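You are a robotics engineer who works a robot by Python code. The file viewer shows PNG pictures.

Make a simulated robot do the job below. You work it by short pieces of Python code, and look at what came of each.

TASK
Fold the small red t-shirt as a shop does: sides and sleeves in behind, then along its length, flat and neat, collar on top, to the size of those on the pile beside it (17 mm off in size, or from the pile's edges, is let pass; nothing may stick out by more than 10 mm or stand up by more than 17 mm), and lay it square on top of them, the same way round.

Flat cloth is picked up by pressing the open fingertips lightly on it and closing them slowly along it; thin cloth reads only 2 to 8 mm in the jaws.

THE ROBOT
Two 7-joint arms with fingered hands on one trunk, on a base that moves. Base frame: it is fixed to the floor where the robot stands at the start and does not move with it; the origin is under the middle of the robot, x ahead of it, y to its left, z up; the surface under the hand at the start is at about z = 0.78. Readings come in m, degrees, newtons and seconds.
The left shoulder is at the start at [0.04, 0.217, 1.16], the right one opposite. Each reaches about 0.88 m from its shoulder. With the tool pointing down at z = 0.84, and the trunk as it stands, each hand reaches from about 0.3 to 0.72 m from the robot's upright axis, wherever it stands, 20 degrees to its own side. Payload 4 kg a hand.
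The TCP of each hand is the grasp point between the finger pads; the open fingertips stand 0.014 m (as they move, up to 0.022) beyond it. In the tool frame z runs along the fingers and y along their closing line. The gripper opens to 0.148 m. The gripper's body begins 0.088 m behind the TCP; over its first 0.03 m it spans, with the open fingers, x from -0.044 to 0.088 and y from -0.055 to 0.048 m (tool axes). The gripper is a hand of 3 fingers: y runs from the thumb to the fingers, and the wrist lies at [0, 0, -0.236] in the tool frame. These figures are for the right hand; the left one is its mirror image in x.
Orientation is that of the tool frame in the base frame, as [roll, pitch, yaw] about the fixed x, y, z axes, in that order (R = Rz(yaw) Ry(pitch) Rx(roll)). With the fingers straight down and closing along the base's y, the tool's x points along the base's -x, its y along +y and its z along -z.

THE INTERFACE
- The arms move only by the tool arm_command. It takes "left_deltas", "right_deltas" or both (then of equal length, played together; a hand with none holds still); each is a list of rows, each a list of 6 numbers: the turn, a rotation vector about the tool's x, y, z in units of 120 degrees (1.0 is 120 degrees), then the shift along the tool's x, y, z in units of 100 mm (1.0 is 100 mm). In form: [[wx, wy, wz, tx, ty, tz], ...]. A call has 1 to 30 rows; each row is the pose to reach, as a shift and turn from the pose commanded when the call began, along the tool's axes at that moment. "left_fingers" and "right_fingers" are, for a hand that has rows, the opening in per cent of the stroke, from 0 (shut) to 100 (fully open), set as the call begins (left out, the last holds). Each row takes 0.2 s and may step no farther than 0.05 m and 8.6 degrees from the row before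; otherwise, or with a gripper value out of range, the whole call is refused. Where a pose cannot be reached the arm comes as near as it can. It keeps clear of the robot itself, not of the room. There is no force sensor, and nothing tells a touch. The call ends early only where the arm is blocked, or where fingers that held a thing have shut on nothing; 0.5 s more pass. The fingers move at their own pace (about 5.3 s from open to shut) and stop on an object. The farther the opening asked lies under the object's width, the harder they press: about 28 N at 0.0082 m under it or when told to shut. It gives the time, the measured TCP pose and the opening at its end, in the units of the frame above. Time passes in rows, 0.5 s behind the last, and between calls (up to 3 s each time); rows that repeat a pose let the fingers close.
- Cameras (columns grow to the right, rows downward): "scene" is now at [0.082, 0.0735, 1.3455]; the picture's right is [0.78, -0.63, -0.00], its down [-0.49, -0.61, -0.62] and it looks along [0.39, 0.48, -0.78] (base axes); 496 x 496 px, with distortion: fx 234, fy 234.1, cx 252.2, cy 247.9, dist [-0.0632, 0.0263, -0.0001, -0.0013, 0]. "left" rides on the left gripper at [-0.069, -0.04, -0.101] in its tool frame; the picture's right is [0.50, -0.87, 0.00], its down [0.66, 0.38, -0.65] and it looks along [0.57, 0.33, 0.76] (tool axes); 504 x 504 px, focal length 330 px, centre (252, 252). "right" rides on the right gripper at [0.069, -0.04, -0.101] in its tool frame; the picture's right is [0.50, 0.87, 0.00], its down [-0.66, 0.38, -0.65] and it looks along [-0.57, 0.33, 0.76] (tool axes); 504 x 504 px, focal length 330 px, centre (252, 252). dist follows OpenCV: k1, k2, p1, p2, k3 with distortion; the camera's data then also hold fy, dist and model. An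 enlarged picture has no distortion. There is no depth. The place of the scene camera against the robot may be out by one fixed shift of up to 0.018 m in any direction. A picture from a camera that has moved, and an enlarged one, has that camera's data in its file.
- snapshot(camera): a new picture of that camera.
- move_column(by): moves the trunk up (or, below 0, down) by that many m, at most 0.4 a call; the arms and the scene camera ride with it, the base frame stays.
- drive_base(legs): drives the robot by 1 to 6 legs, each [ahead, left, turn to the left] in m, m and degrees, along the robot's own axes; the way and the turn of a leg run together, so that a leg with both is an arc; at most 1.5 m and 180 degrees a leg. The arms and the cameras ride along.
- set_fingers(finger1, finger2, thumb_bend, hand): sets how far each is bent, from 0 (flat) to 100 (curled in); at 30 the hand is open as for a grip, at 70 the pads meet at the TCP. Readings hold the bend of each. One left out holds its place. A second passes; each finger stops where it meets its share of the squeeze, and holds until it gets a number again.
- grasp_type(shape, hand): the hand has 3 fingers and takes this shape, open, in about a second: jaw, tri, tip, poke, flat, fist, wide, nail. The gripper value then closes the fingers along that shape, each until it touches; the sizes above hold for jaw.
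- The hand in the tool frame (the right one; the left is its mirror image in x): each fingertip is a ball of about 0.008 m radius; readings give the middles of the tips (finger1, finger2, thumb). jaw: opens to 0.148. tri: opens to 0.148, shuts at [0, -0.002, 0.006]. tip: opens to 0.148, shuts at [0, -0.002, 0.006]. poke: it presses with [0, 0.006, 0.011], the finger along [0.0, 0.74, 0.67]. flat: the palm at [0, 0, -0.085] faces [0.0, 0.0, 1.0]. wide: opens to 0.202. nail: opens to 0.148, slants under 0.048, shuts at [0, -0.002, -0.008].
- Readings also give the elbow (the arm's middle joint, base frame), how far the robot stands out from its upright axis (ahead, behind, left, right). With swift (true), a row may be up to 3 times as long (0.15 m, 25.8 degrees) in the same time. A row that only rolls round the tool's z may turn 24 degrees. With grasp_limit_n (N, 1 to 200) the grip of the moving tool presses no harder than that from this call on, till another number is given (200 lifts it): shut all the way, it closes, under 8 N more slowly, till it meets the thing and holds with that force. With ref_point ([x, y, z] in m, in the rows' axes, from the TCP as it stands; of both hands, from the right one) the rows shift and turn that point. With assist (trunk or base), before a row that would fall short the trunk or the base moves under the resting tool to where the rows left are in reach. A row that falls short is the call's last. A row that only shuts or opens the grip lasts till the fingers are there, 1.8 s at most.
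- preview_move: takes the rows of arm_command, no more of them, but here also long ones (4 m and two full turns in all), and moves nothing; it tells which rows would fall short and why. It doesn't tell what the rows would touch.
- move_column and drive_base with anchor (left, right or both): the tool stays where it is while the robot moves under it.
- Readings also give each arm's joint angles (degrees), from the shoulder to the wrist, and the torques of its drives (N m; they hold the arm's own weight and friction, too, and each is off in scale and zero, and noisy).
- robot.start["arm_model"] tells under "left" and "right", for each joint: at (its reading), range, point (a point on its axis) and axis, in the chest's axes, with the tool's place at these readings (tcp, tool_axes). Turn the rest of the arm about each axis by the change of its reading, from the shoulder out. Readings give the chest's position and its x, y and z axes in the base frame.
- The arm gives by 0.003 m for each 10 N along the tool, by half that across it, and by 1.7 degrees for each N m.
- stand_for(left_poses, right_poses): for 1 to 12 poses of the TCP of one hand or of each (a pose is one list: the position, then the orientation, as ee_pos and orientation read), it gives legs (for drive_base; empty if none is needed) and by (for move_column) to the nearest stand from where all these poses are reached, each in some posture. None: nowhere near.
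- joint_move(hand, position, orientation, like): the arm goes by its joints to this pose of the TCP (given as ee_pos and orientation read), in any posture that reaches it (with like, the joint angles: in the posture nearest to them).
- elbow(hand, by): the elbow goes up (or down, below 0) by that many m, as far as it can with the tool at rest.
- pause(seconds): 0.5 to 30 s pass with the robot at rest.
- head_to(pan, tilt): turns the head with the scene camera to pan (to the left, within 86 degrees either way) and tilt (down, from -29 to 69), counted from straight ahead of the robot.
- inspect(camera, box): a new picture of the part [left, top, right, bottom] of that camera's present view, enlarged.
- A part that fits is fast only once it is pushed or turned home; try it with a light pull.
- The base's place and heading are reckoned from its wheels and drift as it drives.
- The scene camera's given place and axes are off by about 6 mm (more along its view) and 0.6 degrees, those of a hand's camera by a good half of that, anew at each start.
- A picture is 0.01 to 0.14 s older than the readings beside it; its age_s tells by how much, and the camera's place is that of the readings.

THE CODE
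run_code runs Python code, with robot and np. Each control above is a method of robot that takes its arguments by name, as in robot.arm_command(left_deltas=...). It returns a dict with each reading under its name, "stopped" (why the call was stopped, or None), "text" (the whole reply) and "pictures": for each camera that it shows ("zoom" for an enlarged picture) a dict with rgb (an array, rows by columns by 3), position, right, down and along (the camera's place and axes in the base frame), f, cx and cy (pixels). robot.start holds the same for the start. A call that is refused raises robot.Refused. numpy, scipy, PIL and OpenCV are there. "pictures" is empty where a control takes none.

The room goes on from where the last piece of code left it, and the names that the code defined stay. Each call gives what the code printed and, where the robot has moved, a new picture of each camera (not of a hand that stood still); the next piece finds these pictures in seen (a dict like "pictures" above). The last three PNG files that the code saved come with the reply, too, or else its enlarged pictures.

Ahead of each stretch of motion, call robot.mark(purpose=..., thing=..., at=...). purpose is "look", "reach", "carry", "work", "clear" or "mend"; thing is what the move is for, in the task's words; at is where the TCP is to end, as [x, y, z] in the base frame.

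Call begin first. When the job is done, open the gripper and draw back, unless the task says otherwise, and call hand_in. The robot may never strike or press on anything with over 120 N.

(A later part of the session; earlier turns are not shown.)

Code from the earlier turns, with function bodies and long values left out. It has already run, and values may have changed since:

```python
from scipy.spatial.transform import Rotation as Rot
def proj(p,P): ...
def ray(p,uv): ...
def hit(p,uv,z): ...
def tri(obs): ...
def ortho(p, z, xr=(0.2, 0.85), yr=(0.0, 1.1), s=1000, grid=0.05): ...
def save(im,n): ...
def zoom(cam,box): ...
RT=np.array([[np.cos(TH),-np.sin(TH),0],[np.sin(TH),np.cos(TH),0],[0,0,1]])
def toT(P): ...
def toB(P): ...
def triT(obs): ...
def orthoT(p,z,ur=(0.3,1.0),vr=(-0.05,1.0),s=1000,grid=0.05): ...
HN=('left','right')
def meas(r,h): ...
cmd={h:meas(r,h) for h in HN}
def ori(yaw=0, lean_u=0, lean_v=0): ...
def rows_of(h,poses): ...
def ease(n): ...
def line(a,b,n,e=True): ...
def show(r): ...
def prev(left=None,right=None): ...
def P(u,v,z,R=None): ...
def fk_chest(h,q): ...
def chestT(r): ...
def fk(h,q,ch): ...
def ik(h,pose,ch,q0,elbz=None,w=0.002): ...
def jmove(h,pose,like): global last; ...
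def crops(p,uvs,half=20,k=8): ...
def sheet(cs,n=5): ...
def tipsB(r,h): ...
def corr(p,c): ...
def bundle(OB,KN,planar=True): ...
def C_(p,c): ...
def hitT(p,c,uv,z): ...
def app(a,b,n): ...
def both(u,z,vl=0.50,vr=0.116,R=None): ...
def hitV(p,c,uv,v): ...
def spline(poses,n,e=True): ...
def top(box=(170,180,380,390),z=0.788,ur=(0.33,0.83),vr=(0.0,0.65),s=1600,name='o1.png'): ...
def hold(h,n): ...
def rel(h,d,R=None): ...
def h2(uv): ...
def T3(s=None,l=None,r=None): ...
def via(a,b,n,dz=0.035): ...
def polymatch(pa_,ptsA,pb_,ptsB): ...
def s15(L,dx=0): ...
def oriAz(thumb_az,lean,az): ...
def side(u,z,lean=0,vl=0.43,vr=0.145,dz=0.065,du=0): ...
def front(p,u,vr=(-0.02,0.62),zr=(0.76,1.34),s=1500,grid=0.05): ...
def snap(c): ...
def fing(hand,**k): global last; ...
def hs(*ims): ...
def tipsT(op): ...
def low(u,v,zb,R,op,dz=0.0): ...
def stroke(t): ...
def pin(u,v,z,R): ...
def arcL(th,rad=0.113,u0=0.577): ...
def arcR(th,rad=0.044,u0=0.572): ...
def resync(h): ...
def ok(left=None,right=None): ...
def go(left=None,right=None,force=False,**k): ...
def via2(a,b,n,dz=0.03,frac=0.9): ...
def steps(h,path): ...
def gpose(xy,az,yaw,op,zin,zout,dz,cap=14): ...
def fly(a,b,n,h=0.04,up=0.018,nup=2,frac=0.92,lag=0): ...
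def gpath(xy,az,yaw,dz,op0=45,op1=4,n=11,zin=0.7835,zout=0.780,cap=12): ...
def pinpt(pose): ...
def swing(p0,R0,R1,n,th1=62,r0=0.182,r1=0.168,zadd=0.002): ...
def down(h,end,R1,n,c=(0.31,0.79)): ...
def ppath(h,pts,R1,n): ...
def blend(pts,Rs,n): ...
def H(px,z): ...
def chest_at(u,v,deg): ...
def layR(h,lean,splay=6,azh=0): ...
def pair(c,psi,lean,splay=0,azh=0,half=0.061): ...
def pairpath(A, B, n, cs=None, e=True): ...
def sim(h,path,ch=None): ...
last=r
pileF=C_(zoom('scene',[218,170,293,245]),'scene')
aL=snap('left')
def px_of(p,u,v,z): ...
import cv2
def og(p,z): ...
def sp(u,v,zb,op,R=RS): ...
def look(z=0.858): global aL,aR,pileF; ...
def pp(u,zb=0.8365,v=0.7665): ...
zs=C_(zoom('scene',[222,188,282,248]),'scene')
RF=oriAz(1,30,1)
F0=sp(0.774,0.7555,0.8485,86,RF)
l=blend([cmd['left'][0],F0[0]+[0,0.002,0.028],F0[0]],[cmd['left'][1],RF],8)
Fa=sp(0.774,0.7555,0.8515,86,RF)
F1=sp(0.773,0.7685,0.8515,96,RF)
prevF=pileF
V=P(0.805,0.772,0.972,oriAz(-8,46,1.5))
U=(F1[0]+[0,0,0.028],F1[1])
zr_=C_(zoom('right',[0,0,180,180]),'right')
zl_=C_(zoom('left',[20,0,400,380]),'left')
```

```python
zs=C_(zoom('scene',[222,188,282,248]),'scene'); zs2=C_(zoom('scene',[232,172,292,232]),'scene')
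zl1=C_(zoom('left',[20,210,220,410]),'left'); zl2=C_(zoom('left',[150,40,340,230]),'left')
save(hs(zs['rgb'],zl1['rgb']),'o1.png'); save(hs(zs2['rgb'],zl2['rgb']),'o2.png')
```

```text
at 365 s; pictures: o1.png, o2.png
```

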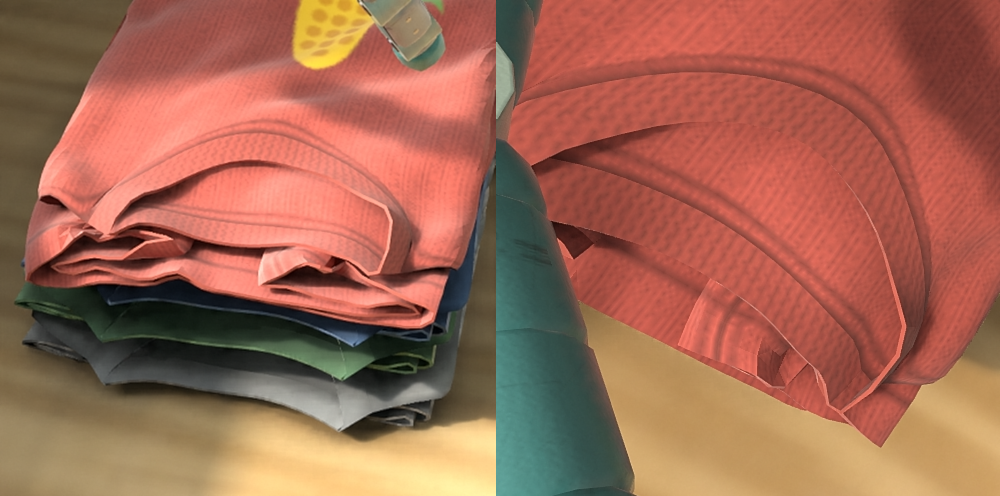

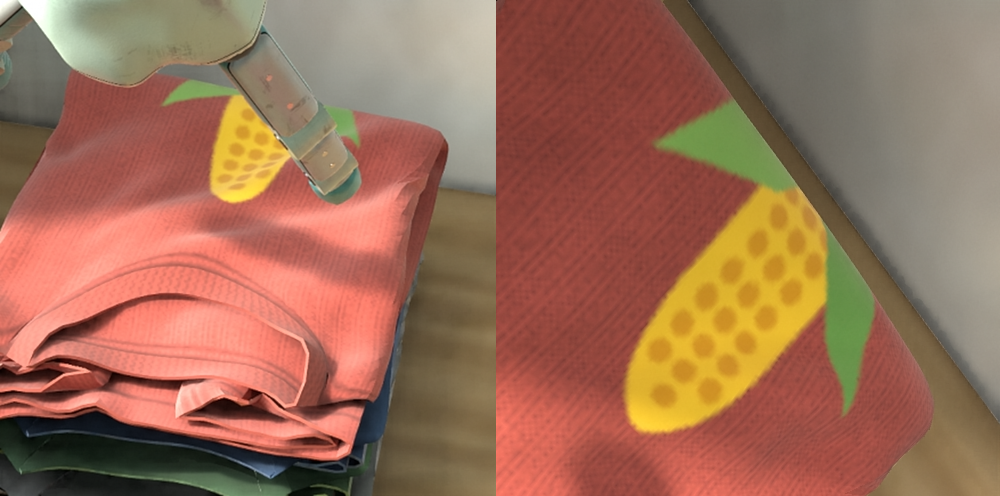

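```python
print('R collar kink',triT([(zs,(388,206)),(zl1,(409,326))]))
print('R neck',triT([(zs,(380,273)),(zl1,(345,410)),(zr_,(238,423))]))
print('R hem',triT([(zs,(433,320)),(zl1,(384,446))]))
print('R flap corner',triT([(zs,(259,284)),(zl1,(182,347)),(zr_,(140,443))]))
print('R flap top',triT([(zs,(268,252)),(zl1,(215,280)),(zr_,(132,380))]))
print('collar apex',triT([(zs,(258,120)),(zl1,(340,82))]))
print('leaf L',triT([(zs2,(162,106)),(zl2,(158,146))]),'leaf R',triT([(zs2,(359,148)),(zl2,(348,415))]))
print('corn tip',triT([(zs2,(230,203)),(zl2,(141,428))]),'kernel',triT([(zs2,(232,150)),(zl2,(186,323))]))
print('notch L',triT([(zs2,(232,96)),(zl2,(264,186))]))
for z in (0.864,0.868,0.872): print('far sil',z,toT(hit(zs2,(205,81),z)).round(4),toT(hit(zl2,(260,125),z)).round(4),'| R',toT(hit(zs2,(420,124),z)).round(4),toT(hit(zl2,(415,360),z)).round(4))
print('blue necks',toT(hit(zs,(355,345),0.831)).round(4),toT(hit(zs,(110,302),0.832)).round(4),'grey',toT(hit(zs,(341,431),0.79)).round(4))
```

```text
R collar kink (array([0.7533, 0.7116, 0.874 ]), array([0.0004, 0.0004]))
R neck (array([0.7255, 0.7079, 0.8648]), array([0.0009, 0.0007, 0.0004]))
R hem (array([0.7188, 0.6846, 0.8534]), array([0.002, 0.002]))
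R flap corner (array([0.7191, 0.752 , 0.8538]), array([0.0019, 0.0014, 0.0017]))
R flap top (array([0.7371, 0.7545, 0.8534]), array([0.0011, 0.0013, 0.0014]))
collar apex (array([0.7919, 0.7708, 0.8755]), array([0.0024, 0.0024]))
leaf L (array([0.8882, 0.8027, 0.8775]), array([0.0012, 0.0012])) leaf R (array([0.8812, 0.7144, 0.8761]), array([0.001, 0.001]))
corn tip (array([0.8356, 0.7598, 0.871 ]), array([0.0011, 0.0011])) kernel (array([0.8641, 0.7675, 0.8757]), array([0.0009, 0.0009]))
notch L (array([0.9065, 0.7758, 0.8756]), array([0.0011, 0.0011]))
far sil 0.864 [0.9315 0.7948 0.864 ] [0.9266 0.7833 0.864 ] | R [0.9228 0.6945 0.864 ] [0.9208 0.6979 0.864 ]
far sil 0.868 [0.9254 0.7934 0.868 ] [0.9236 0.7842 0.868 ] | R [0.9167 0.6939 0.868 ] [0.918  0.7004 0.868 ]
far sil 0.872 [0.9192 0.792  0.872 ] [0.9207 0.7851 0.872 ] | R [0.9105 0.6933 0.872 ] [0.9151 0.7028 0.872 ]
blue necks [0.7194 0.7155 0.831 ] [0.7176 0.8139 0.832 ] grey [0.7119 0.7176 0.79  ]
at 365 s; pictures: none, as the robot has not moved
```

```python
camR=np.array([[0.50,0.87,0.0],[-0.66,0.38,-0.65],[-0.57,0.33,0.76]]); 
u_,s_,vt=np.linalg.svd(camR); camR=u_@vt; camP=np.array([0.069,-0.04,-0.101])
def camPose(pos,target,roll):
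    a=np.array(target)-np.array(pos); a/=np.linalg.norm(a); r_=np.cross(a,[0,0,1]); r_/=np.linalg.norm(r_); d=np.cross(a,r_)
    M=Rot.from_rotvec(a*np.radians(roll)).as_matrix()@np.array([r_,d,a]).T
    R=M@camR; return (np.array(pos)-R@camP,R)
for roll in (90,105,120,135,150,180):
    pz=camPose((0.835,0.44,0.880),(0.83,0.70,0.862),roll)
    q,e,el=ik('right',pz,chestT(last),np.array(last['right_joint angles']))
    print(roll,pz[0].round(3),'z',pz[1][:,2].round(2),'turn',round(np.degrees(Rot.from_matrix(pz[1]@cmd['right'][1].T).magnitude())),q.round(0),round(e,4),el.round(2),(tipsT(80)@pz[1].T+pz[0]).round(2).tolist())
```

```text
90 [0.838 0.568 0.871] z [ 0.64  0.77 -0.05] turn 73 [  69.   24. -104.   44. -120.  -39.   73.] 0.0 [0.46 0.3  1.02] [[0.87, 0.55, 0.81], [0.79, 0.62, 0.87], [0.87, 0.56, 0.93]]
105 [0.838 0.568 0.87 ] z [ 0.62  0.76 -0.22] turn 73 [  77.   25. -116.   50. -120.  -30.   88.] 0.0 [0.47 0.29 1.06] [[0.85, 0.55, 0.81], [0.79, 0.62, 0.88], [0.88, 0.56, 0.92]]
120 [0.837 0.568 0.868] z [ 0.55  0.74 -0.38] turn 77 [ 61.  24. -58.  50. -79.  38. -18.] 0.0 [0.45 0.3  0.99] [[0.83, 0.55, 0.8], [0.8, 0.62, 0.89], [0.89, 0.55, 0.91]]
135 [0.836 0.568 0.867] z [ 0.45  0.73 -0.51] turn 82 [ 68.  21. -66.  41. -79.  49.  -8.] 0.0 [0.47 0.31 1.03] [[0.82, 0.55, 0.81], [0.8, 0.62, 0.9], [0.9, 0.55, 0.89]]
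150 [0.835 0.568 0.866] z [ 0.31  0.72 -0.62] turn 89 [ 76.  10. -69.  12. -79.  70. -17.] 0.0016 [0.49 0.39 1.07] [[0.8, 0.55, 0.81], [0.81, 0.62, 0.9], [0.9, 0.55, 0.87]]
180 [0.832 0.568 0.866] z [-0.01  0.71 -0.7 ] turn 108 [ 79.   9. -79.  11. -81.  86.   4.] 0.0449 [0.49 0.39 1.09] [[0.77, 0.55, 0.84], [0.83, 0.62, 0.91], [0.89, 0.55, 0.84]]
at 365 s; pictures: none, as the robot has not moved
```

```python
pz=camPose((0.835,0.43,0.882),(0.835,0.70,0.864),120)
rr=blend([cmd['right'][0],(0.77,0.545,0.915),pz[0]],[cmd['right'][1],pz[1]],14)
print(steps('right',rr),sim('right',rr)[-1],min((tipsT(62)@p[1].T+p[0])[:,2].min() for p in rr),max((tipsT(62)@p[1].T+p[0])[:,1].max() for p in rr))
robot.mark(purpose='look',thing='height and edges of the red t-shirt on the pile',at=list(toB(pz[0])))
r=go(right=rr,rf=62)
def side(p,v,ur=(0.68,0.98),zr=(0.77,0.91),s=4000):
    U_,Z_=np.meshgrid(np.arange(ur[0],ur[1],1/s),np.arange(zr[1],zr[0],-1/s))
    X=np.stack([U_,np.full_like(U_,v),Z_],-1)@RT.T-np.array(p['position']); d=X@np.array(p['along'])
    mx=p['cx']+p['f']*(X@np.array(p['right']))/d-0.5; my=p['cy']+p['f']*(X@np.array(p['down']))/d-0.5
    im=cv2.remap(np.ascontiguousarray(p['rgb']),mx.astype(np.float32),my.astype(np.float32),cv2.INTER_CUBIC)
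    for u in np.arange(ur[0],ur[1],0.02): x=int((u-ur[0])*s); cv2.line(im,(x,0),(x,im.shape[0]),(90,90,90),1); cv2.putText(im,'%.2f'%u,(x+2,12),0,0.4,(0,0,255),1)
    for z in np.arange(zr[0],zr[1],0.01): y=int((zr[1]-z)*s); cv2.line(im,(0,y),(im.shape[1],y),(90,90,90),1); cv2.putText(im,'%.2f'%z,(2,y-2),0,0.4,(0,0,255),1)
    return im
aR=snap('right'); print(toT(aR['position'])); save(side(aR,0.69),'o1.png'); save(side(aR,0.765),'o2.png')
```

```text
(np.float64(0.01551955956173324), np.float64(6.864973223007465)) ([63, 26, -67, 50, -68, 33, -19], 0.0, [0.45, 0.28, 1.01]) 0.8190193438586192 0.6012644698538614
t 368.0 stopped None
left pos [0.8063 0.7712 0.9713] err mm [ 1.3 -0.8 -0.7] rot err [-0.1  0.  -0.1] open 0.1423 bend [32.0, 31.0, 32.0]
   q [93.7, 19.4, -99.1, 73.1, -142.7, 65.7, 35.7] tau [22.58, 1.3, 6.23, 0.05, -0.76, -0.38, 0.14] elbow [0.419 0.948 1.168]
   tips [[-0.068, 0.0396, 0.0059], [0.0696, 0.0387, 0.0057], [0.0003, -0.0792, 0.0061]]
right pos [0.839  0.5556 0.8712] err mm [-0.6 -2.5  0.6] rot err [ 0.1  0.  -0.1] open 0.091 bend [45.0, 45.0, 45.0]
   q [63.5, 27.7, -67.8, 53.1, -67.5, 31.5, -17.5] tau [26.25, 5.88, 7.85, 0.37, 0.07, -0.26, 0.13] elbow [0.446 0.275 1.01 ]
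   tips [[0.0468, 0.0267, 0.0055], [-0.0465, 0.0277, 0.0064], [0.0, -0.0537, 0.0062]]
out [0.83, 0.28, 0.38, 0.44] chest [0.069 0.596 1.149] trunk [-0.32, 0.186]
["right joints allow a turn about the tool's z of: [260.0, -150.0]"]
[0.83012207 0.42949195 0.87973262]
at 368 s; pictures: scene, right, o1.png, o2.png
```

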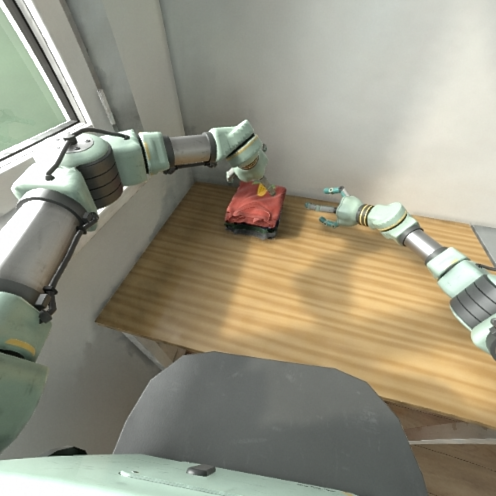

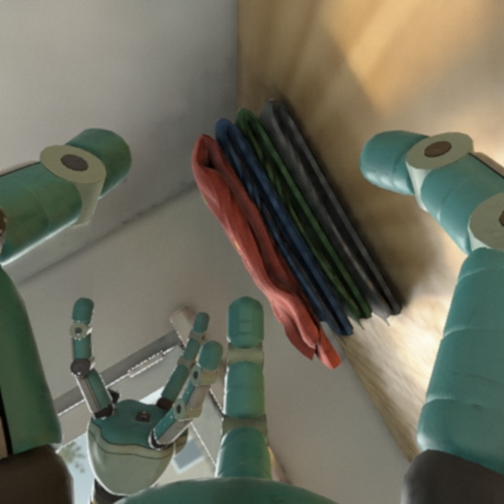

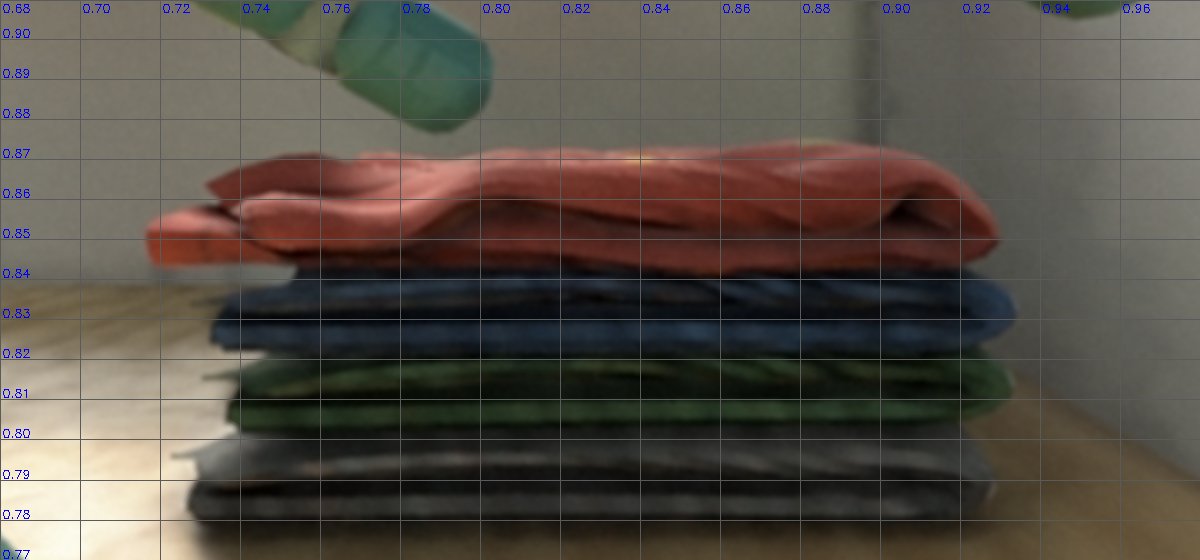

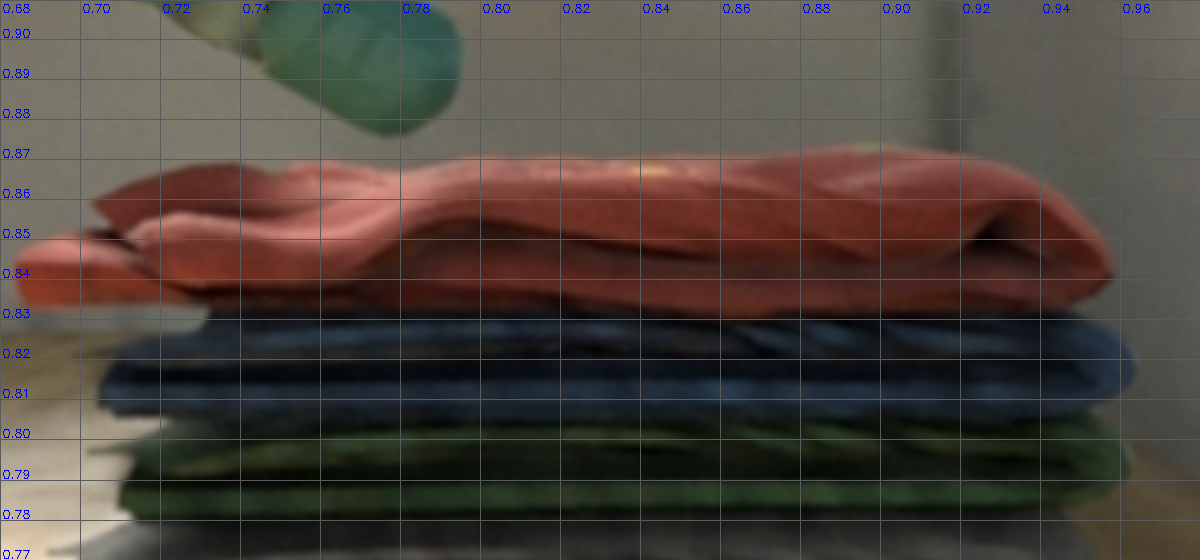

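```python
RQ=oriAz(1.5,26,1.5)
def qq(h,u,zb=0.840): return low(u,{'left':0.8195,'right':0.7125}[h],zb,RQ,20,{'left':0.0003,'right':-0.0016}[h])
QL=qq('left',0.696); QR=qq('right',0.699)
l=blend([cmd['left'][0],(0.745,0.808,0.945),QL[0]+[-0.002,0,0.04],QL[0]],[cmd['left'][1],RQ],19)
rr=blend([cmd['right'][0],(0.765,0.57,0.905),(0.712,0.66,0.905),QR[0]+[-0.004,-0.004,0.02],QR[0]],[cmd['right'][1],RQ],19)
print(steps('left',l),steps('right',rr),sim('left',l)[-1],sim('right',rr)[-1],ok(l+[qq('left',0.722)],rr+[qq('right',0.724)]))
def tipsM(p): return np.r_[tipsT(20)[:2],tipsT(95)[2:]]@p[1].T+p[0]
for a_,b_ in zip(l[1::2],rr[1::2]): print(tipsM(a_).round(3).tolist(),tipsM(b_).round(3).tolist())
print(tipsM(QL).round(3),tipsM(QR).round(3))
```

```text
(np.float64(0.012684597297592713), np.float64(1.4545117980015707)) (np.float64(0.019122837011343968), np.float64(3.6158972300767207)) ([88, 29, -101, 83, -133, 73, 37], 0.0, [0.4, 1.0, 1.13]) ([91, -3, -110, 63, -128, 77, 56], 0.0, [0.48, 0.47, 1.14]) True
[[0.79, 0.761, 0.954], [0.793, 0.8, 0.959], [0.855, 0.768, 1.019]] [[0.822, 0.552, 0.857], [0.811, 0.578, 0.884], [0.886, 0.542, 0.922]]
[[0.777, 0.77, 0.949], [0.78, 0.809, 0.953], [0.844, 0.779, 1.012]] [[0.798, 0.552, 0.869], [0.788, 0.58, 0.894], [0.863, 0.545, 0.933]]
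[[0.76, 0.779, 0.943], [0.763, 0.819, 0.946], [0.829, 0.79, 1.002]] [[0.771, 0.556, 0.881], [0.762, 0.587, 0.903], [0.838, 0.555, 0.944]]
[[0.741, 0.788, 0.933], [0.743, 0.828, 0.936], [0.813, 0.801, 0.99]] [[0.747, 0.571, 0.89], [0.739, 0.605, 0.909], [0.816, 0.575, 0.95]]
[[0.721, 0.795, 0.921], [0.722, 0.834, 0.923], [0.795, 0.81, 0.973]] [[0.727, 0.598, 0.893], [0.721, 0.634, 0.909], [0.799, 0.607, 0.95]]
[[0.704, 0.799, 0.904], [0.704, 0.838, 0.906], [0.78, 0.815, 0.954]] [[0.712, 0.631, 0.891], [0.707, 0.669, 0.903], [0.786, 0.644, 0.944]]
[[0.695, 0.8, 0.886], [0.695, 0.84, 0.887], [0.772, 0.819, 0.932]] [[0.701, 0.664, 0.884], [0.698, 0.702, 0.892], [0.777, 0.68, 0.932]]
[[0.693, 0.8, 0.869], [0.693, 0.84, 0.869], [0.772, 0.82, 0.911]] [[0.696, 0.685, 0.871], [0.694, 0.725, 0.875], [0.774, 0.705, 0.915]]
[[0.696, 0.8, 0.854], [0.695, 0.839, 0.854], [0.775, 0.821, 0.894]] [[0.698, 0.692, 0.854], [0.697, 0.732, 0.855], [0.777, 0.713, 0.895]]
[[0.697 0.8   0.848]
 [0.695 0.839 0.848]
 [0.777 0.822 0.888]] [[0.7   0.693 0.846]
 [0.698 0.732 0.846]
 [0.78  0.715 0.886]]
at 368 s; pictures: scene
```

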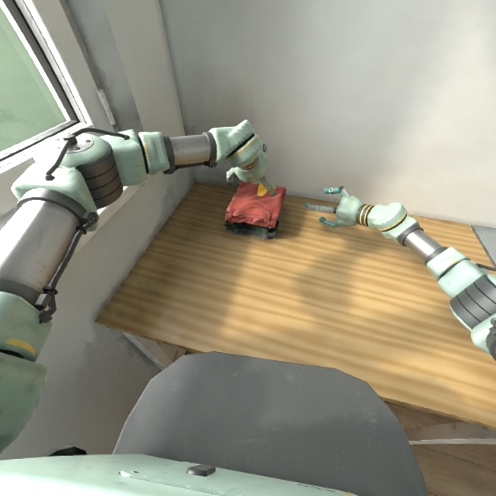

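```python
robot.mark(purpose='reach',thing='hem of the red t-shirt',at=list(toB(QL[0])))
last=robot.set_fingers(finger1=62,finger2=62,thumb_bend=32,hand='left')
last=robot.set_fingers(finger1=62,finger2=62,thumb_bend=32,hand='right')
r=go(left=l,right=rr)
look(0.85)
for h in HN:
    p,R=meas(r,h); print(h,(np.array(r[h+'_fingertips'])@R.T+p).round(4).tolist())
```

```text
t 376.8 stopped None
left pos [0.705  0.8183 0.8582] err mm [ 1.4 -1.4 -0.5] rot err [-0.   0.1 -0.1] open 0.0828 bend [62.0, 62.0, 33.0]
   q [88.8, 28.1, -102.2, 83.2, -132.4, 72.7, 38.1] tau [21.05, 0.94, 6.13, 0.38, -0.64, -0.17, 0.2] elbow [0.396 0.998 1.135]
   tips [[-0.0193, 0.0124, 0.006], [0.0198, 0.0112, 0.0056], [0.0, -0.084, 0.005]]
right pos [0.7054 0.7091 0.8588] err mm [-1.2 -3.6  2. ] rot err [ 0.2  0.1 -0.2] open 0.0835 bend [62.0, 62.0, 33.0]
   q [96.7, -3.1, -119.1, 66.2, -118.3, 69.7, 62.6] tau [26.82, 4.07, 7.21, -4.23, -0.67, -0.06, 0.05] elbow [0.481 0.471 1.177]
   tips [[0.0202, 0.0122, 0.0064], [-0.0201, 0.0107, 0.0056], [-0.0003, -0.0849, 0.005]]
out [0.75, 0.28, 0.44, 0.28] chest [0.068 0.598 1.148] trunk [-0.32, 0.186]
["left joints allow a turn about the tool's z of: [220.0, -160.0]", "right joints allow a turn about the tool's z of: [130.0, -230.0]"]
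left [[0.696, 0.8374, 0.8474], [0.6979, 0.7983, 0.8483], [0.7828, 0.8202, 0.8904]]
right [[0.6977, 0.6888, 0.8476], [0.6978, 0.7291, 0.8492], [0.7839, 0.7111, 0.8914]]
at 377 s; pictures: scene, right, left, o1.png, o2.png
```

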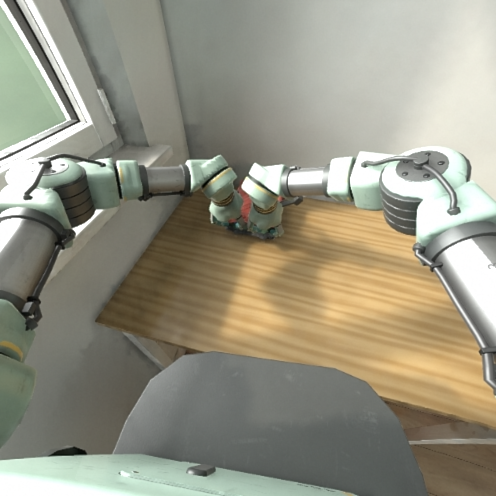

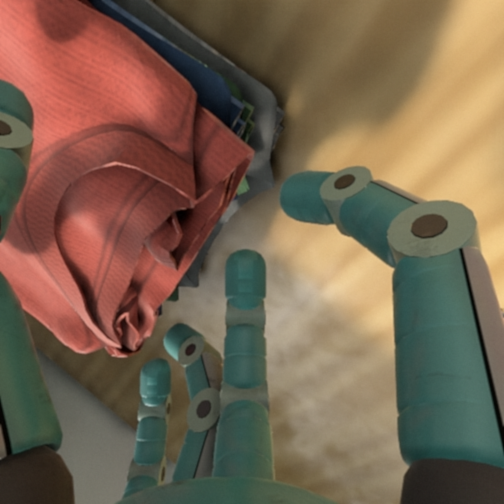

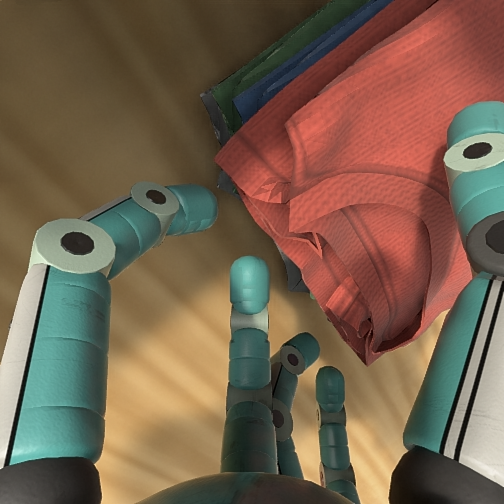

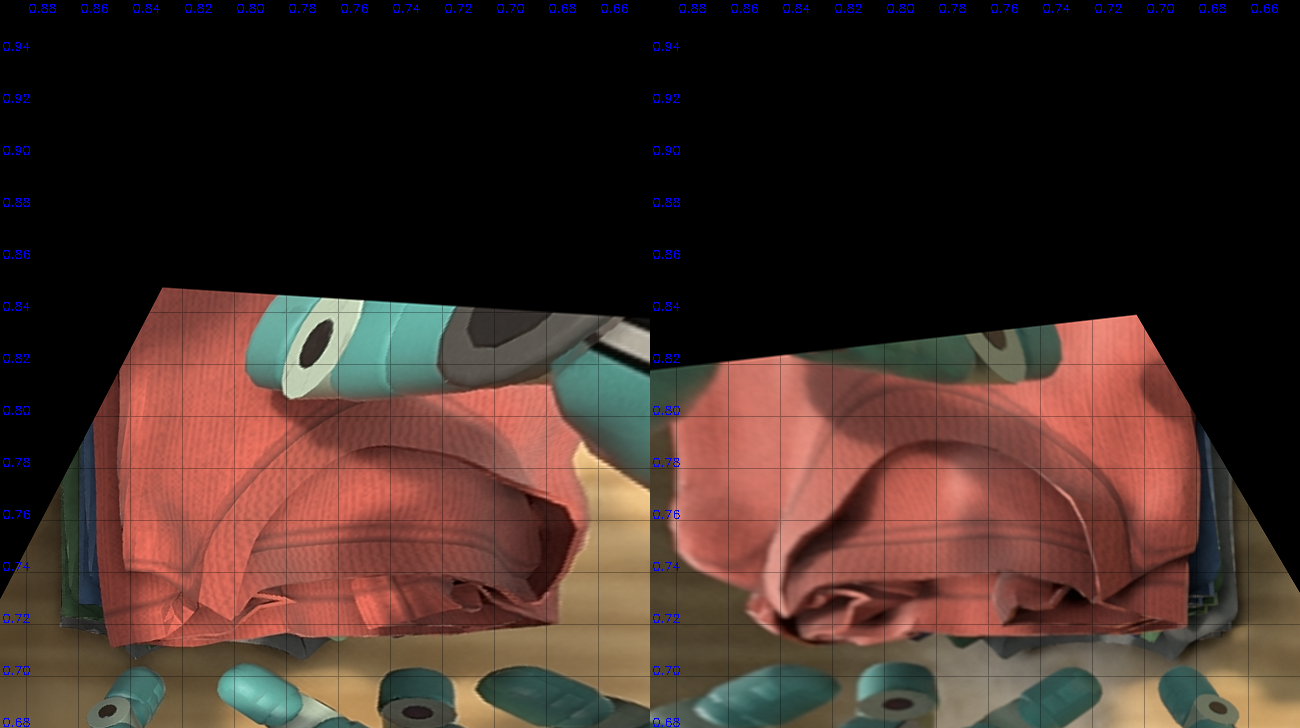

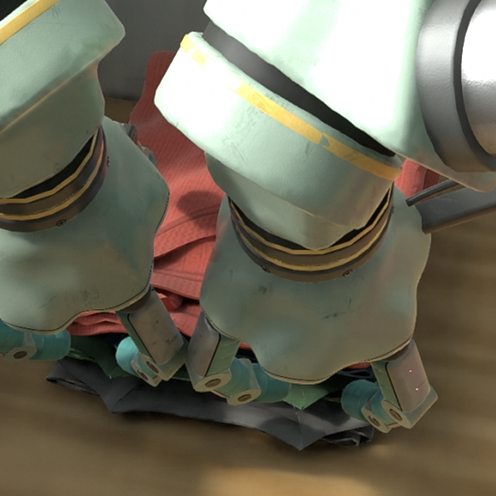

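```python
robot.mark(purpose='work',thing='hem of the red t-shirt, squared with the pile',at=list(toB(QL[0]+[0.024,0,0])))
QL1=rel('left',[0.024,0.002,-0.0005]); QR1=rel('right',[0.024,0.002,-0.001])
r=go(left=line(cmd['left'],QL1,9),right=line(cmd['right'],QR1,9))
look(0.85)
```

```text
t 379.6 stopped None
left pos [0.7288 0.8207 0.8573] err mm [ 1.2 -1.  -0.9] rot err [-0.   0.1 -0.1] open 0.0828 bend [62.0, 62.0, 33.0]
   q [88.1, 25.5, -101.3, 75.7, -129.5, 71.1, 33.2] tau [21.76, 1.35, 6.29, -0.16, -0.52, -0.33, 0.16] elbow [0.404 0.983 1.131]
   tips [[-0.0193, 0.0124, 0.006], [0.0193, 0.0117, 0.0061], [0.0, -0.084, 0.005]]
right pos [0.7296 0.7114 0.8577] err mm [-1.  -3.3  1.9] rot err [ 0.1  0.1 -0.2] open 0.0835 bend [62.0, 62.0, 33.0]
   q [94.6, -5.1, -118.3, 57.1, -115.5, 69.2, 55.4] tau [28.43, 4.15, 6.95, -3.94, -0.67, -0.14, 0.08] elbow [0.479 0.484 1.164]
   tips [[0.0202, 0.0122, 0.0064], [-0.0201, 0.0107, 0.0056], [-0.0003, -0.0849, 0.005]]
out [0.78, 0.28, 0.42, 0.28] chest [0.069 0.598 1.148] trunk [-0.32, 0.186]
["left joints allow a turn about the tool's z of: [210.0, -160.0]", "right joints allow a turn about the tool's z of: [140.0, -230.0]"]
at 380 s; pictures: scene, right, left, o1.png, o2.png
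```

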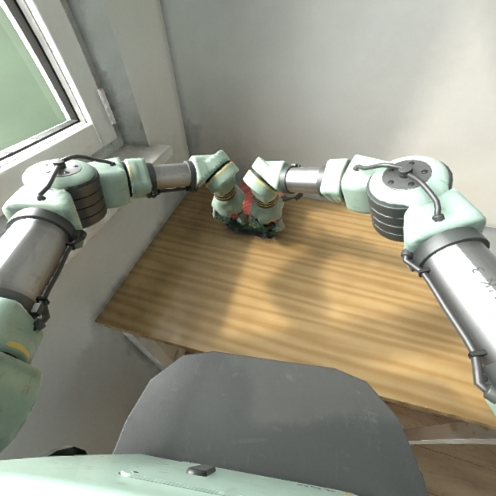

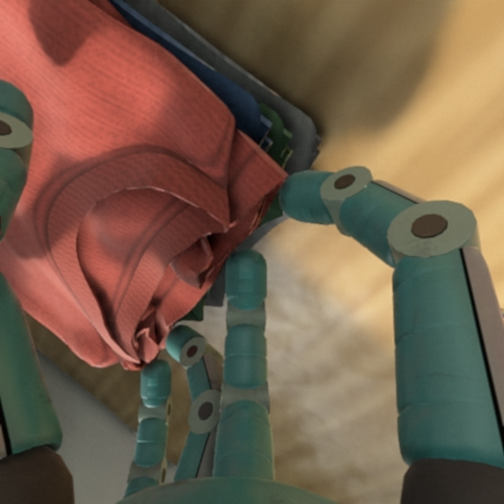

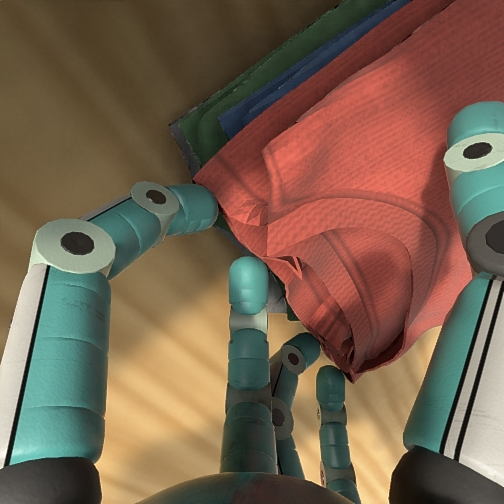

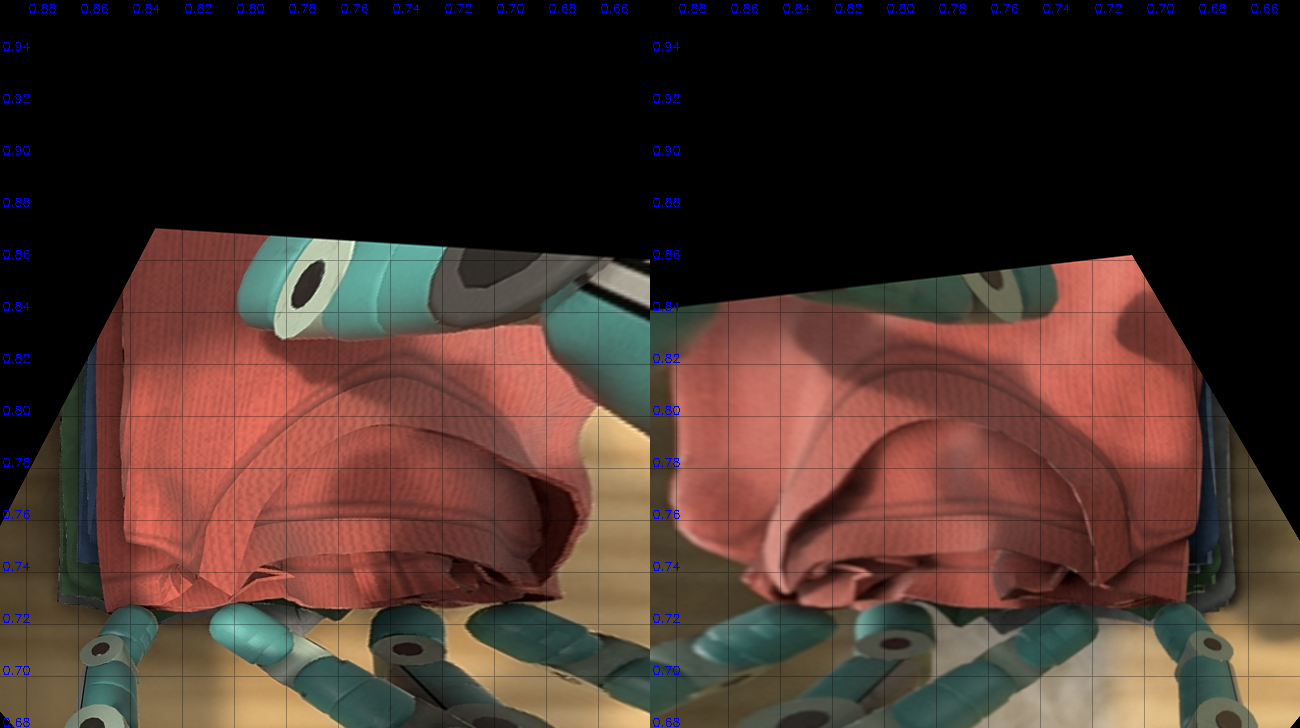

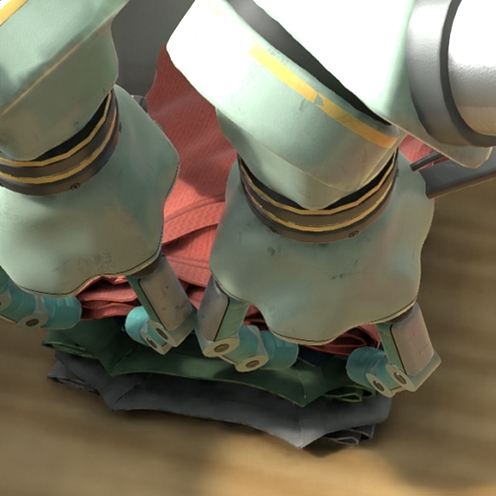

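```python
robot.mark(purpose='clear',thing='red t-shirt',at=list(toB([0.78,0.83,0.99])))
LV=P(0.785,0.835,0.985,oriAz(-25,44,-3)); RV=P(0.785,0.675,0.985,oriAz(25,44,10))
LU=rel('left',[-0.016,0,0.003]); RU=rel('right',[-0.016,0,0.003])
l=line(cmd['left'],LU,3)+blend([LU[0],LU[0]+[-0.002,0.003,0.045],LV[0]],[LU[1],LV[1]],11)
rr=line(cmd['right'],RU,3)+blend([RU[0],RU[0]+[-0.002,-0.008,0.045],RV[0]],[RU[1],RV[1]],11)
print(sim('left',l)[-1],sim('right',rr)[-1])
r=go(left=l,right=rr,lf=60,rf=60)
old=zs
look(0.85)
zs=C_(zoom('scene',[222,188,282,248]),'scene'); save(hs(old['rgb'],zs['rgb']),'o3.png')
```

```text
([97, 29, -102, 77, -132, 60, 14], 0.0, [0.39, 1.0, 1.18]) ([107, 4, -121, 71, -125, 58, 48], 0.0, [0.48, 0.42, 1.24])
t 383.7 stopped None
left pos [0.7862 0.8342 0.9847] err mm [ 1.2 -0.8 -0.3] rot err [-0.2  0.  -0. ] open 0.0895 bend [46.0, 46.0, 46.0]
   q [96.9, 29.2, -100.8, 78.4, -132.6, 60.8, 14.0] tau [21.41, 0.97, 6.43, -0.44, -0.56, -0.43, 0.13] elbow [0.39  1.004 1.183]
   tips [[-0.0465, 0.0273, 0.0059], [0.0457, 0.0265, 0.0067], [0.0003, -0.0534, 0.006]]
right pos [0.7835 0.6707 0.9859] err mm [-1.5 -4.3  0.9] rot err [-0.   0.2 -0.1] open 0.089 bend [46.0, 46.0, 46.0]
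   q [107.7, 5.8, -120.5, 73.7, -126.3, 59.4, 48.6] tau [27.5, 4.97, 7.51, -4.09, -1.07, -0.22, 0.09] elbow [0.478 0.414 1.246]
   tips [[0.0449, 0.0259, 0.007], [-0.0466, 0.0257, 0.0051], [0.0003, -0.0518, 0.0054]]
out [0.8, 0.28, 0.44, 0.3] chest [0.069 0.597 1.148] trunk [-0.32, 0.186]
["left joints allow a turn about the tool's z of: [210.0, -190.0]", "right joints allow a turn about the tool's z of: [150.0, -230.0]"]
at 384 s; pictures: scene, right, left, o1.png, o2.png, o3.png
```

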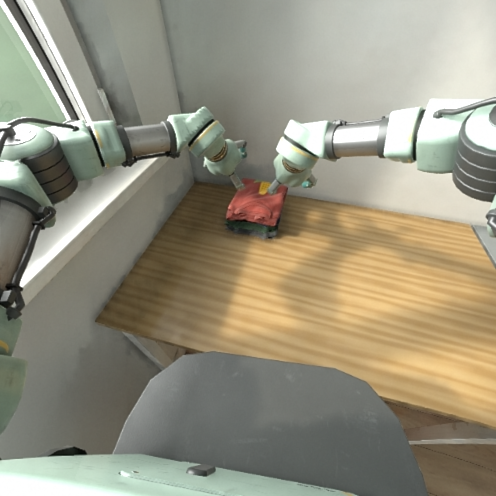

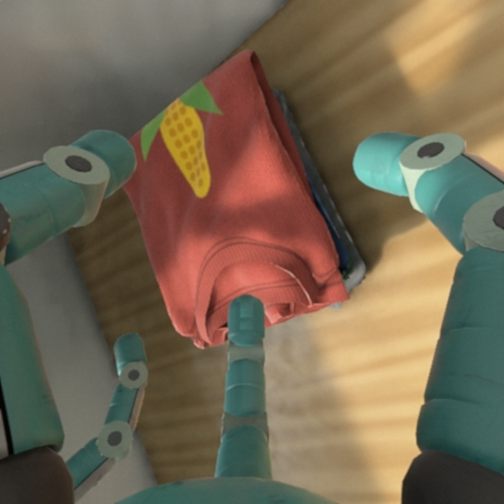

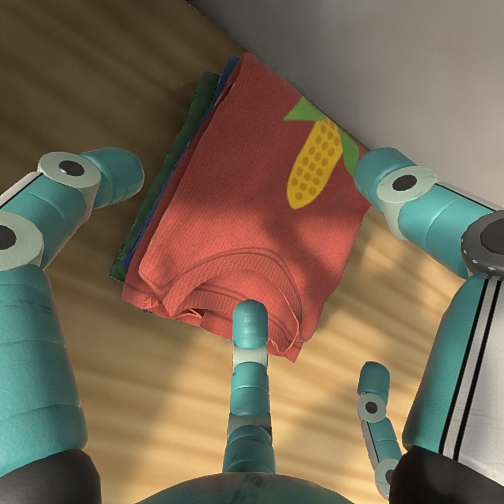

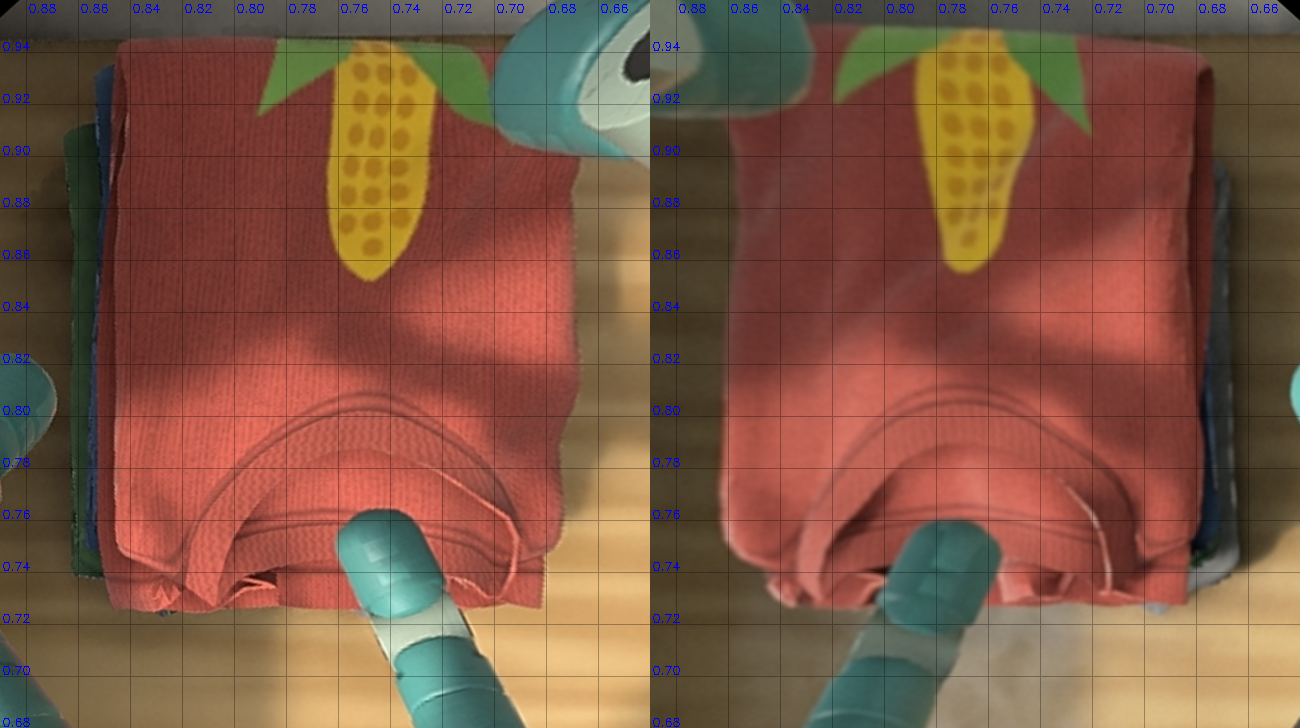

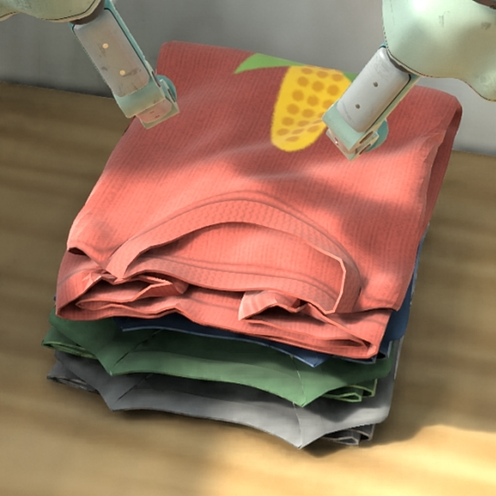

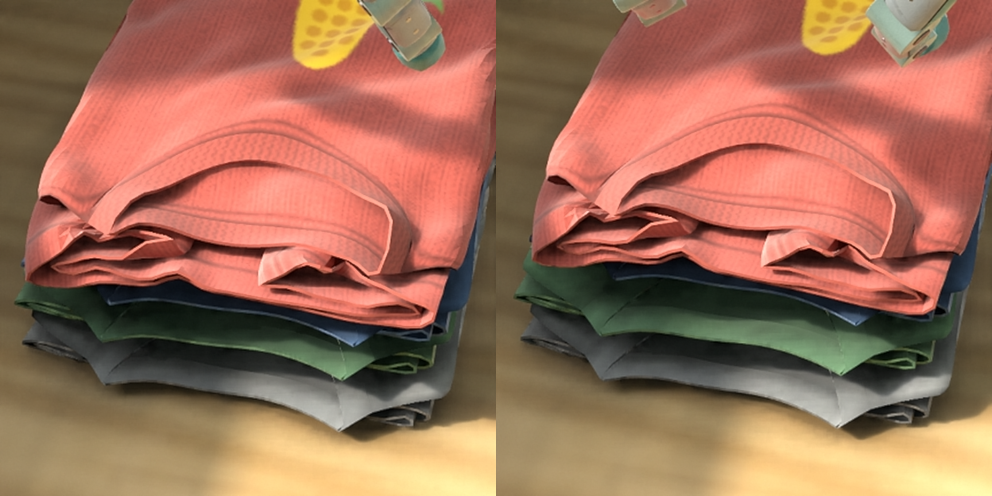

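```python
for n,pa,pb,z in(('blue R',(355,345),(362,325),0.831),('blue L',(110,302),(122,277),0.832),('green R',(342,379),(345,374),0.811),('green L',(102,341),(106,335),0.811),('grey R',(341,431),(345,427),0.79),('grey L',(104,384),(108,380),0.79)):
    print(n,toT(hit(old,pa,z)).round(4),toT(hit(zs,pb,z)).round(4))
zl1=C_(zoom('left',[90,200,250,360]),'left'); zl2=C_(zoom('left',[170,30,330,190]),'left'); zr1=C_(zoom('right',[240,200,400,360]),'right'); zr2=C_(zoom('right',[180,20,340,180]),'right')
save(hs(zl1['rgb'],zr1['rgb']),'o1.png'); save(hs(zl2['rgb'],zr2['rgb']),'o2.png'); save(zs['rgb'],'o3.png')
print(toT(aL['position']),toT(aR['position']))
```

```text
blue R [0.7194 0.7155 0.831 ] [0.7299 0.7159 0.831 ]
blue L [0.7176 0.8139 0.832 ] [0.7316 0.8141 0.832 ]
green R [0.7199 0.7199 0.811 ] [0.7218 0.72   0.811 ]
green L [0.7164 0.818  0.811 ] [0.7189 0.8179 0.811 ]
grey R [0.7119 0.7176 0.79  ] [0.7133 0.7172 0.79  ]
grey L [0.7131 0.8172 0.79  ] [0.7145 0.8168 0.79  ]
[0.76344104 0.88330533 1.10199721] [0.76104031 0.60868788 1.09336869]
at 384 s; pictures: o1.png, o2.png, o3.png
```

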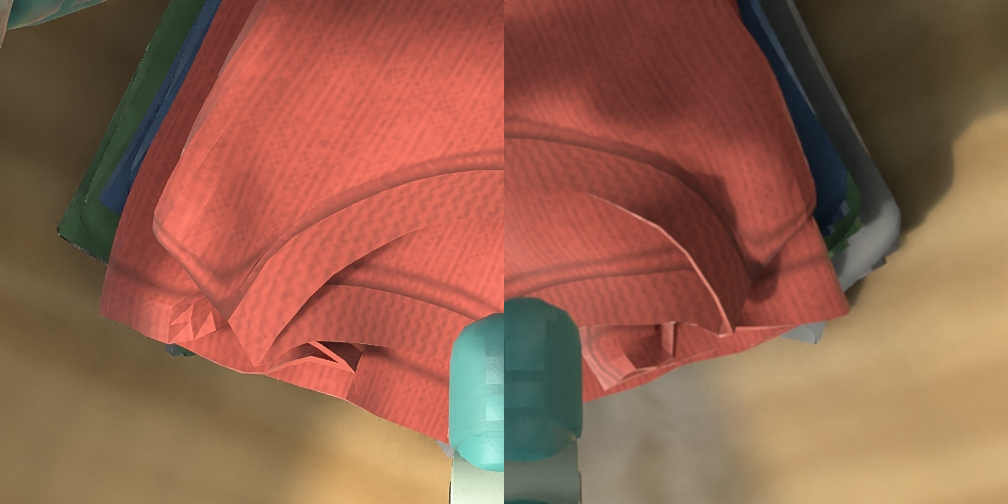

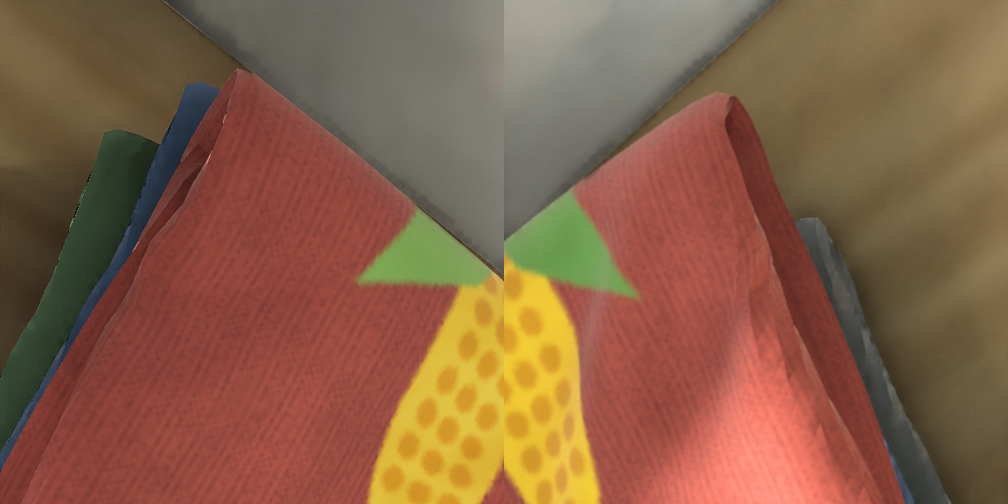

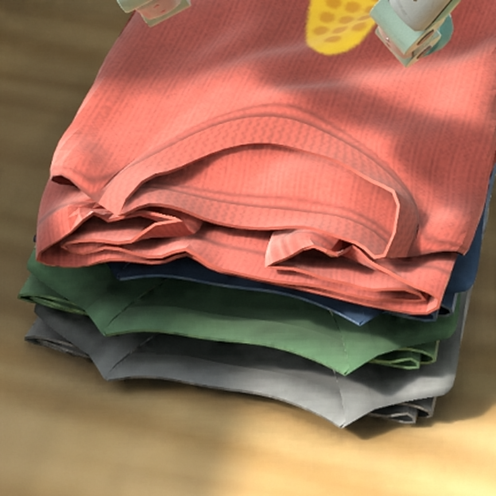

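```python
print('hem L',triT([(zl1,(100,315)),(zs,(38,261))]),'hem R',triT([(zr1,(345,315)),(zs,(434,312))]))
print('far L',triT([(zl2,(240,70)),(pileF,(161,43))]),'far R',triT([(zr2,(226,97)),(pileF,(459,98))]))
print('neck L',triT([(zl1,(258,366)),(zs,(115,215))]),'neck R',triT([(zr1,(222,334)),(zs,(384,259))]))
print('sh L',triT([(zl1,(155,238)),(zs,(51,177))]),'sh R',triT([(zr1,(312,208)),(zs,(468,252))]))
print('collar kink',triT([(zr1,(193,260)),(zs,(393,190))]))
print('leaf L',triT([(zl2,(357,283)),(pileF,(233,72)),(aR,(144,160))]),'leaf R',triT([(zr2,(137,299)),(aL,(353,176))]))
print('corn',triT([(aL,(297,208)),(aR,(203,197)),(pileF,(290,150))]))
print('blue far L',toT(hit(zl2,(187,86),0.833)).round(4),'green far L',toT(hit(zl2,(107,131),0.812)).round(4),'grey far R',toT(hit(zr2,(315,221),0.791)).round(4))
print('blue hem L',toT(hit(zl1,(100,203),0.826)).round(4),'green hem L',toT(hit(zl1,(57,236),0.806)).round(4),'blue sh R',toT(hit(zr1,(343,200),0.835)).round(4),'grey R',toT(hit(zr1,(397,230),0.793)).round(4))
for u in (0.78,0.82,0.86,0.90):
    pass
save(hs(orthoT(aL,0.848,ur=(0.70,0.96),vr=(0.80,0.88),s=3500,grid=0.01),orthoT(aR,0.848,ur=(0.70,0.96),vr=(0.65,0.73),s=3500,grid=0.01)),'o1.png')
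```

```text
hem L (array([0.7239, 0.8452, 0.8401]), array([0.0009, 0.0009])) hem R (array([0.7263, 0.6866, 0.8471]), array([0.0015, 0.0015]))
far L (array([0.925 , 0.8484, 0.8734]), array([0.0018, 0.0018])) far R (array([0.9296, 0.6763, 0.8604]), array([0.0036, 0.0036]))
neck L (array([0.7291, 0.8132, 0.8666]), array([0.0014, 0.0014])) neck R (array([0.7333, 0.7095, 0.8633]), array([0.0003, 0.0003]))
sh L (array([0.747 , 0.8456, 0.8642]), array([0.001, 0.001])) sh R (array([0.7529, 0.6799, 0.8567]), array([0.0008, 0.0008]))
collar kink (array([0.7533, 0.7073, 0.878 ]), array([0.0048, 0.0048]))
leaf L (array([0.9033, 0.7998, 0.874 ]), array([0.0023, 0.0025, 0.0026])) leaf R (array([0.9   , 0.7129, 0.8663]), array([0.0026, 0.0026]))
corn (array([0.8465, 0.7562, 0.8713]), array([0.0008, 0.0005, 0.0011]))
blue far L [0.9416 0.8512 0.833 ] green far L [0.9292 0.8626 0.812 ] grey far R [0.9261 0.6821 0.791 ]
blue hem L [0.7477 0.8542 0.826 ] green hem L [0.7344 0.858  0.806 ] blue sh R [0.7511 0.6776 0.835 ] grey R [0.7363 0.6783 0.793 ]
at 384 s; pictures: o1.png
```

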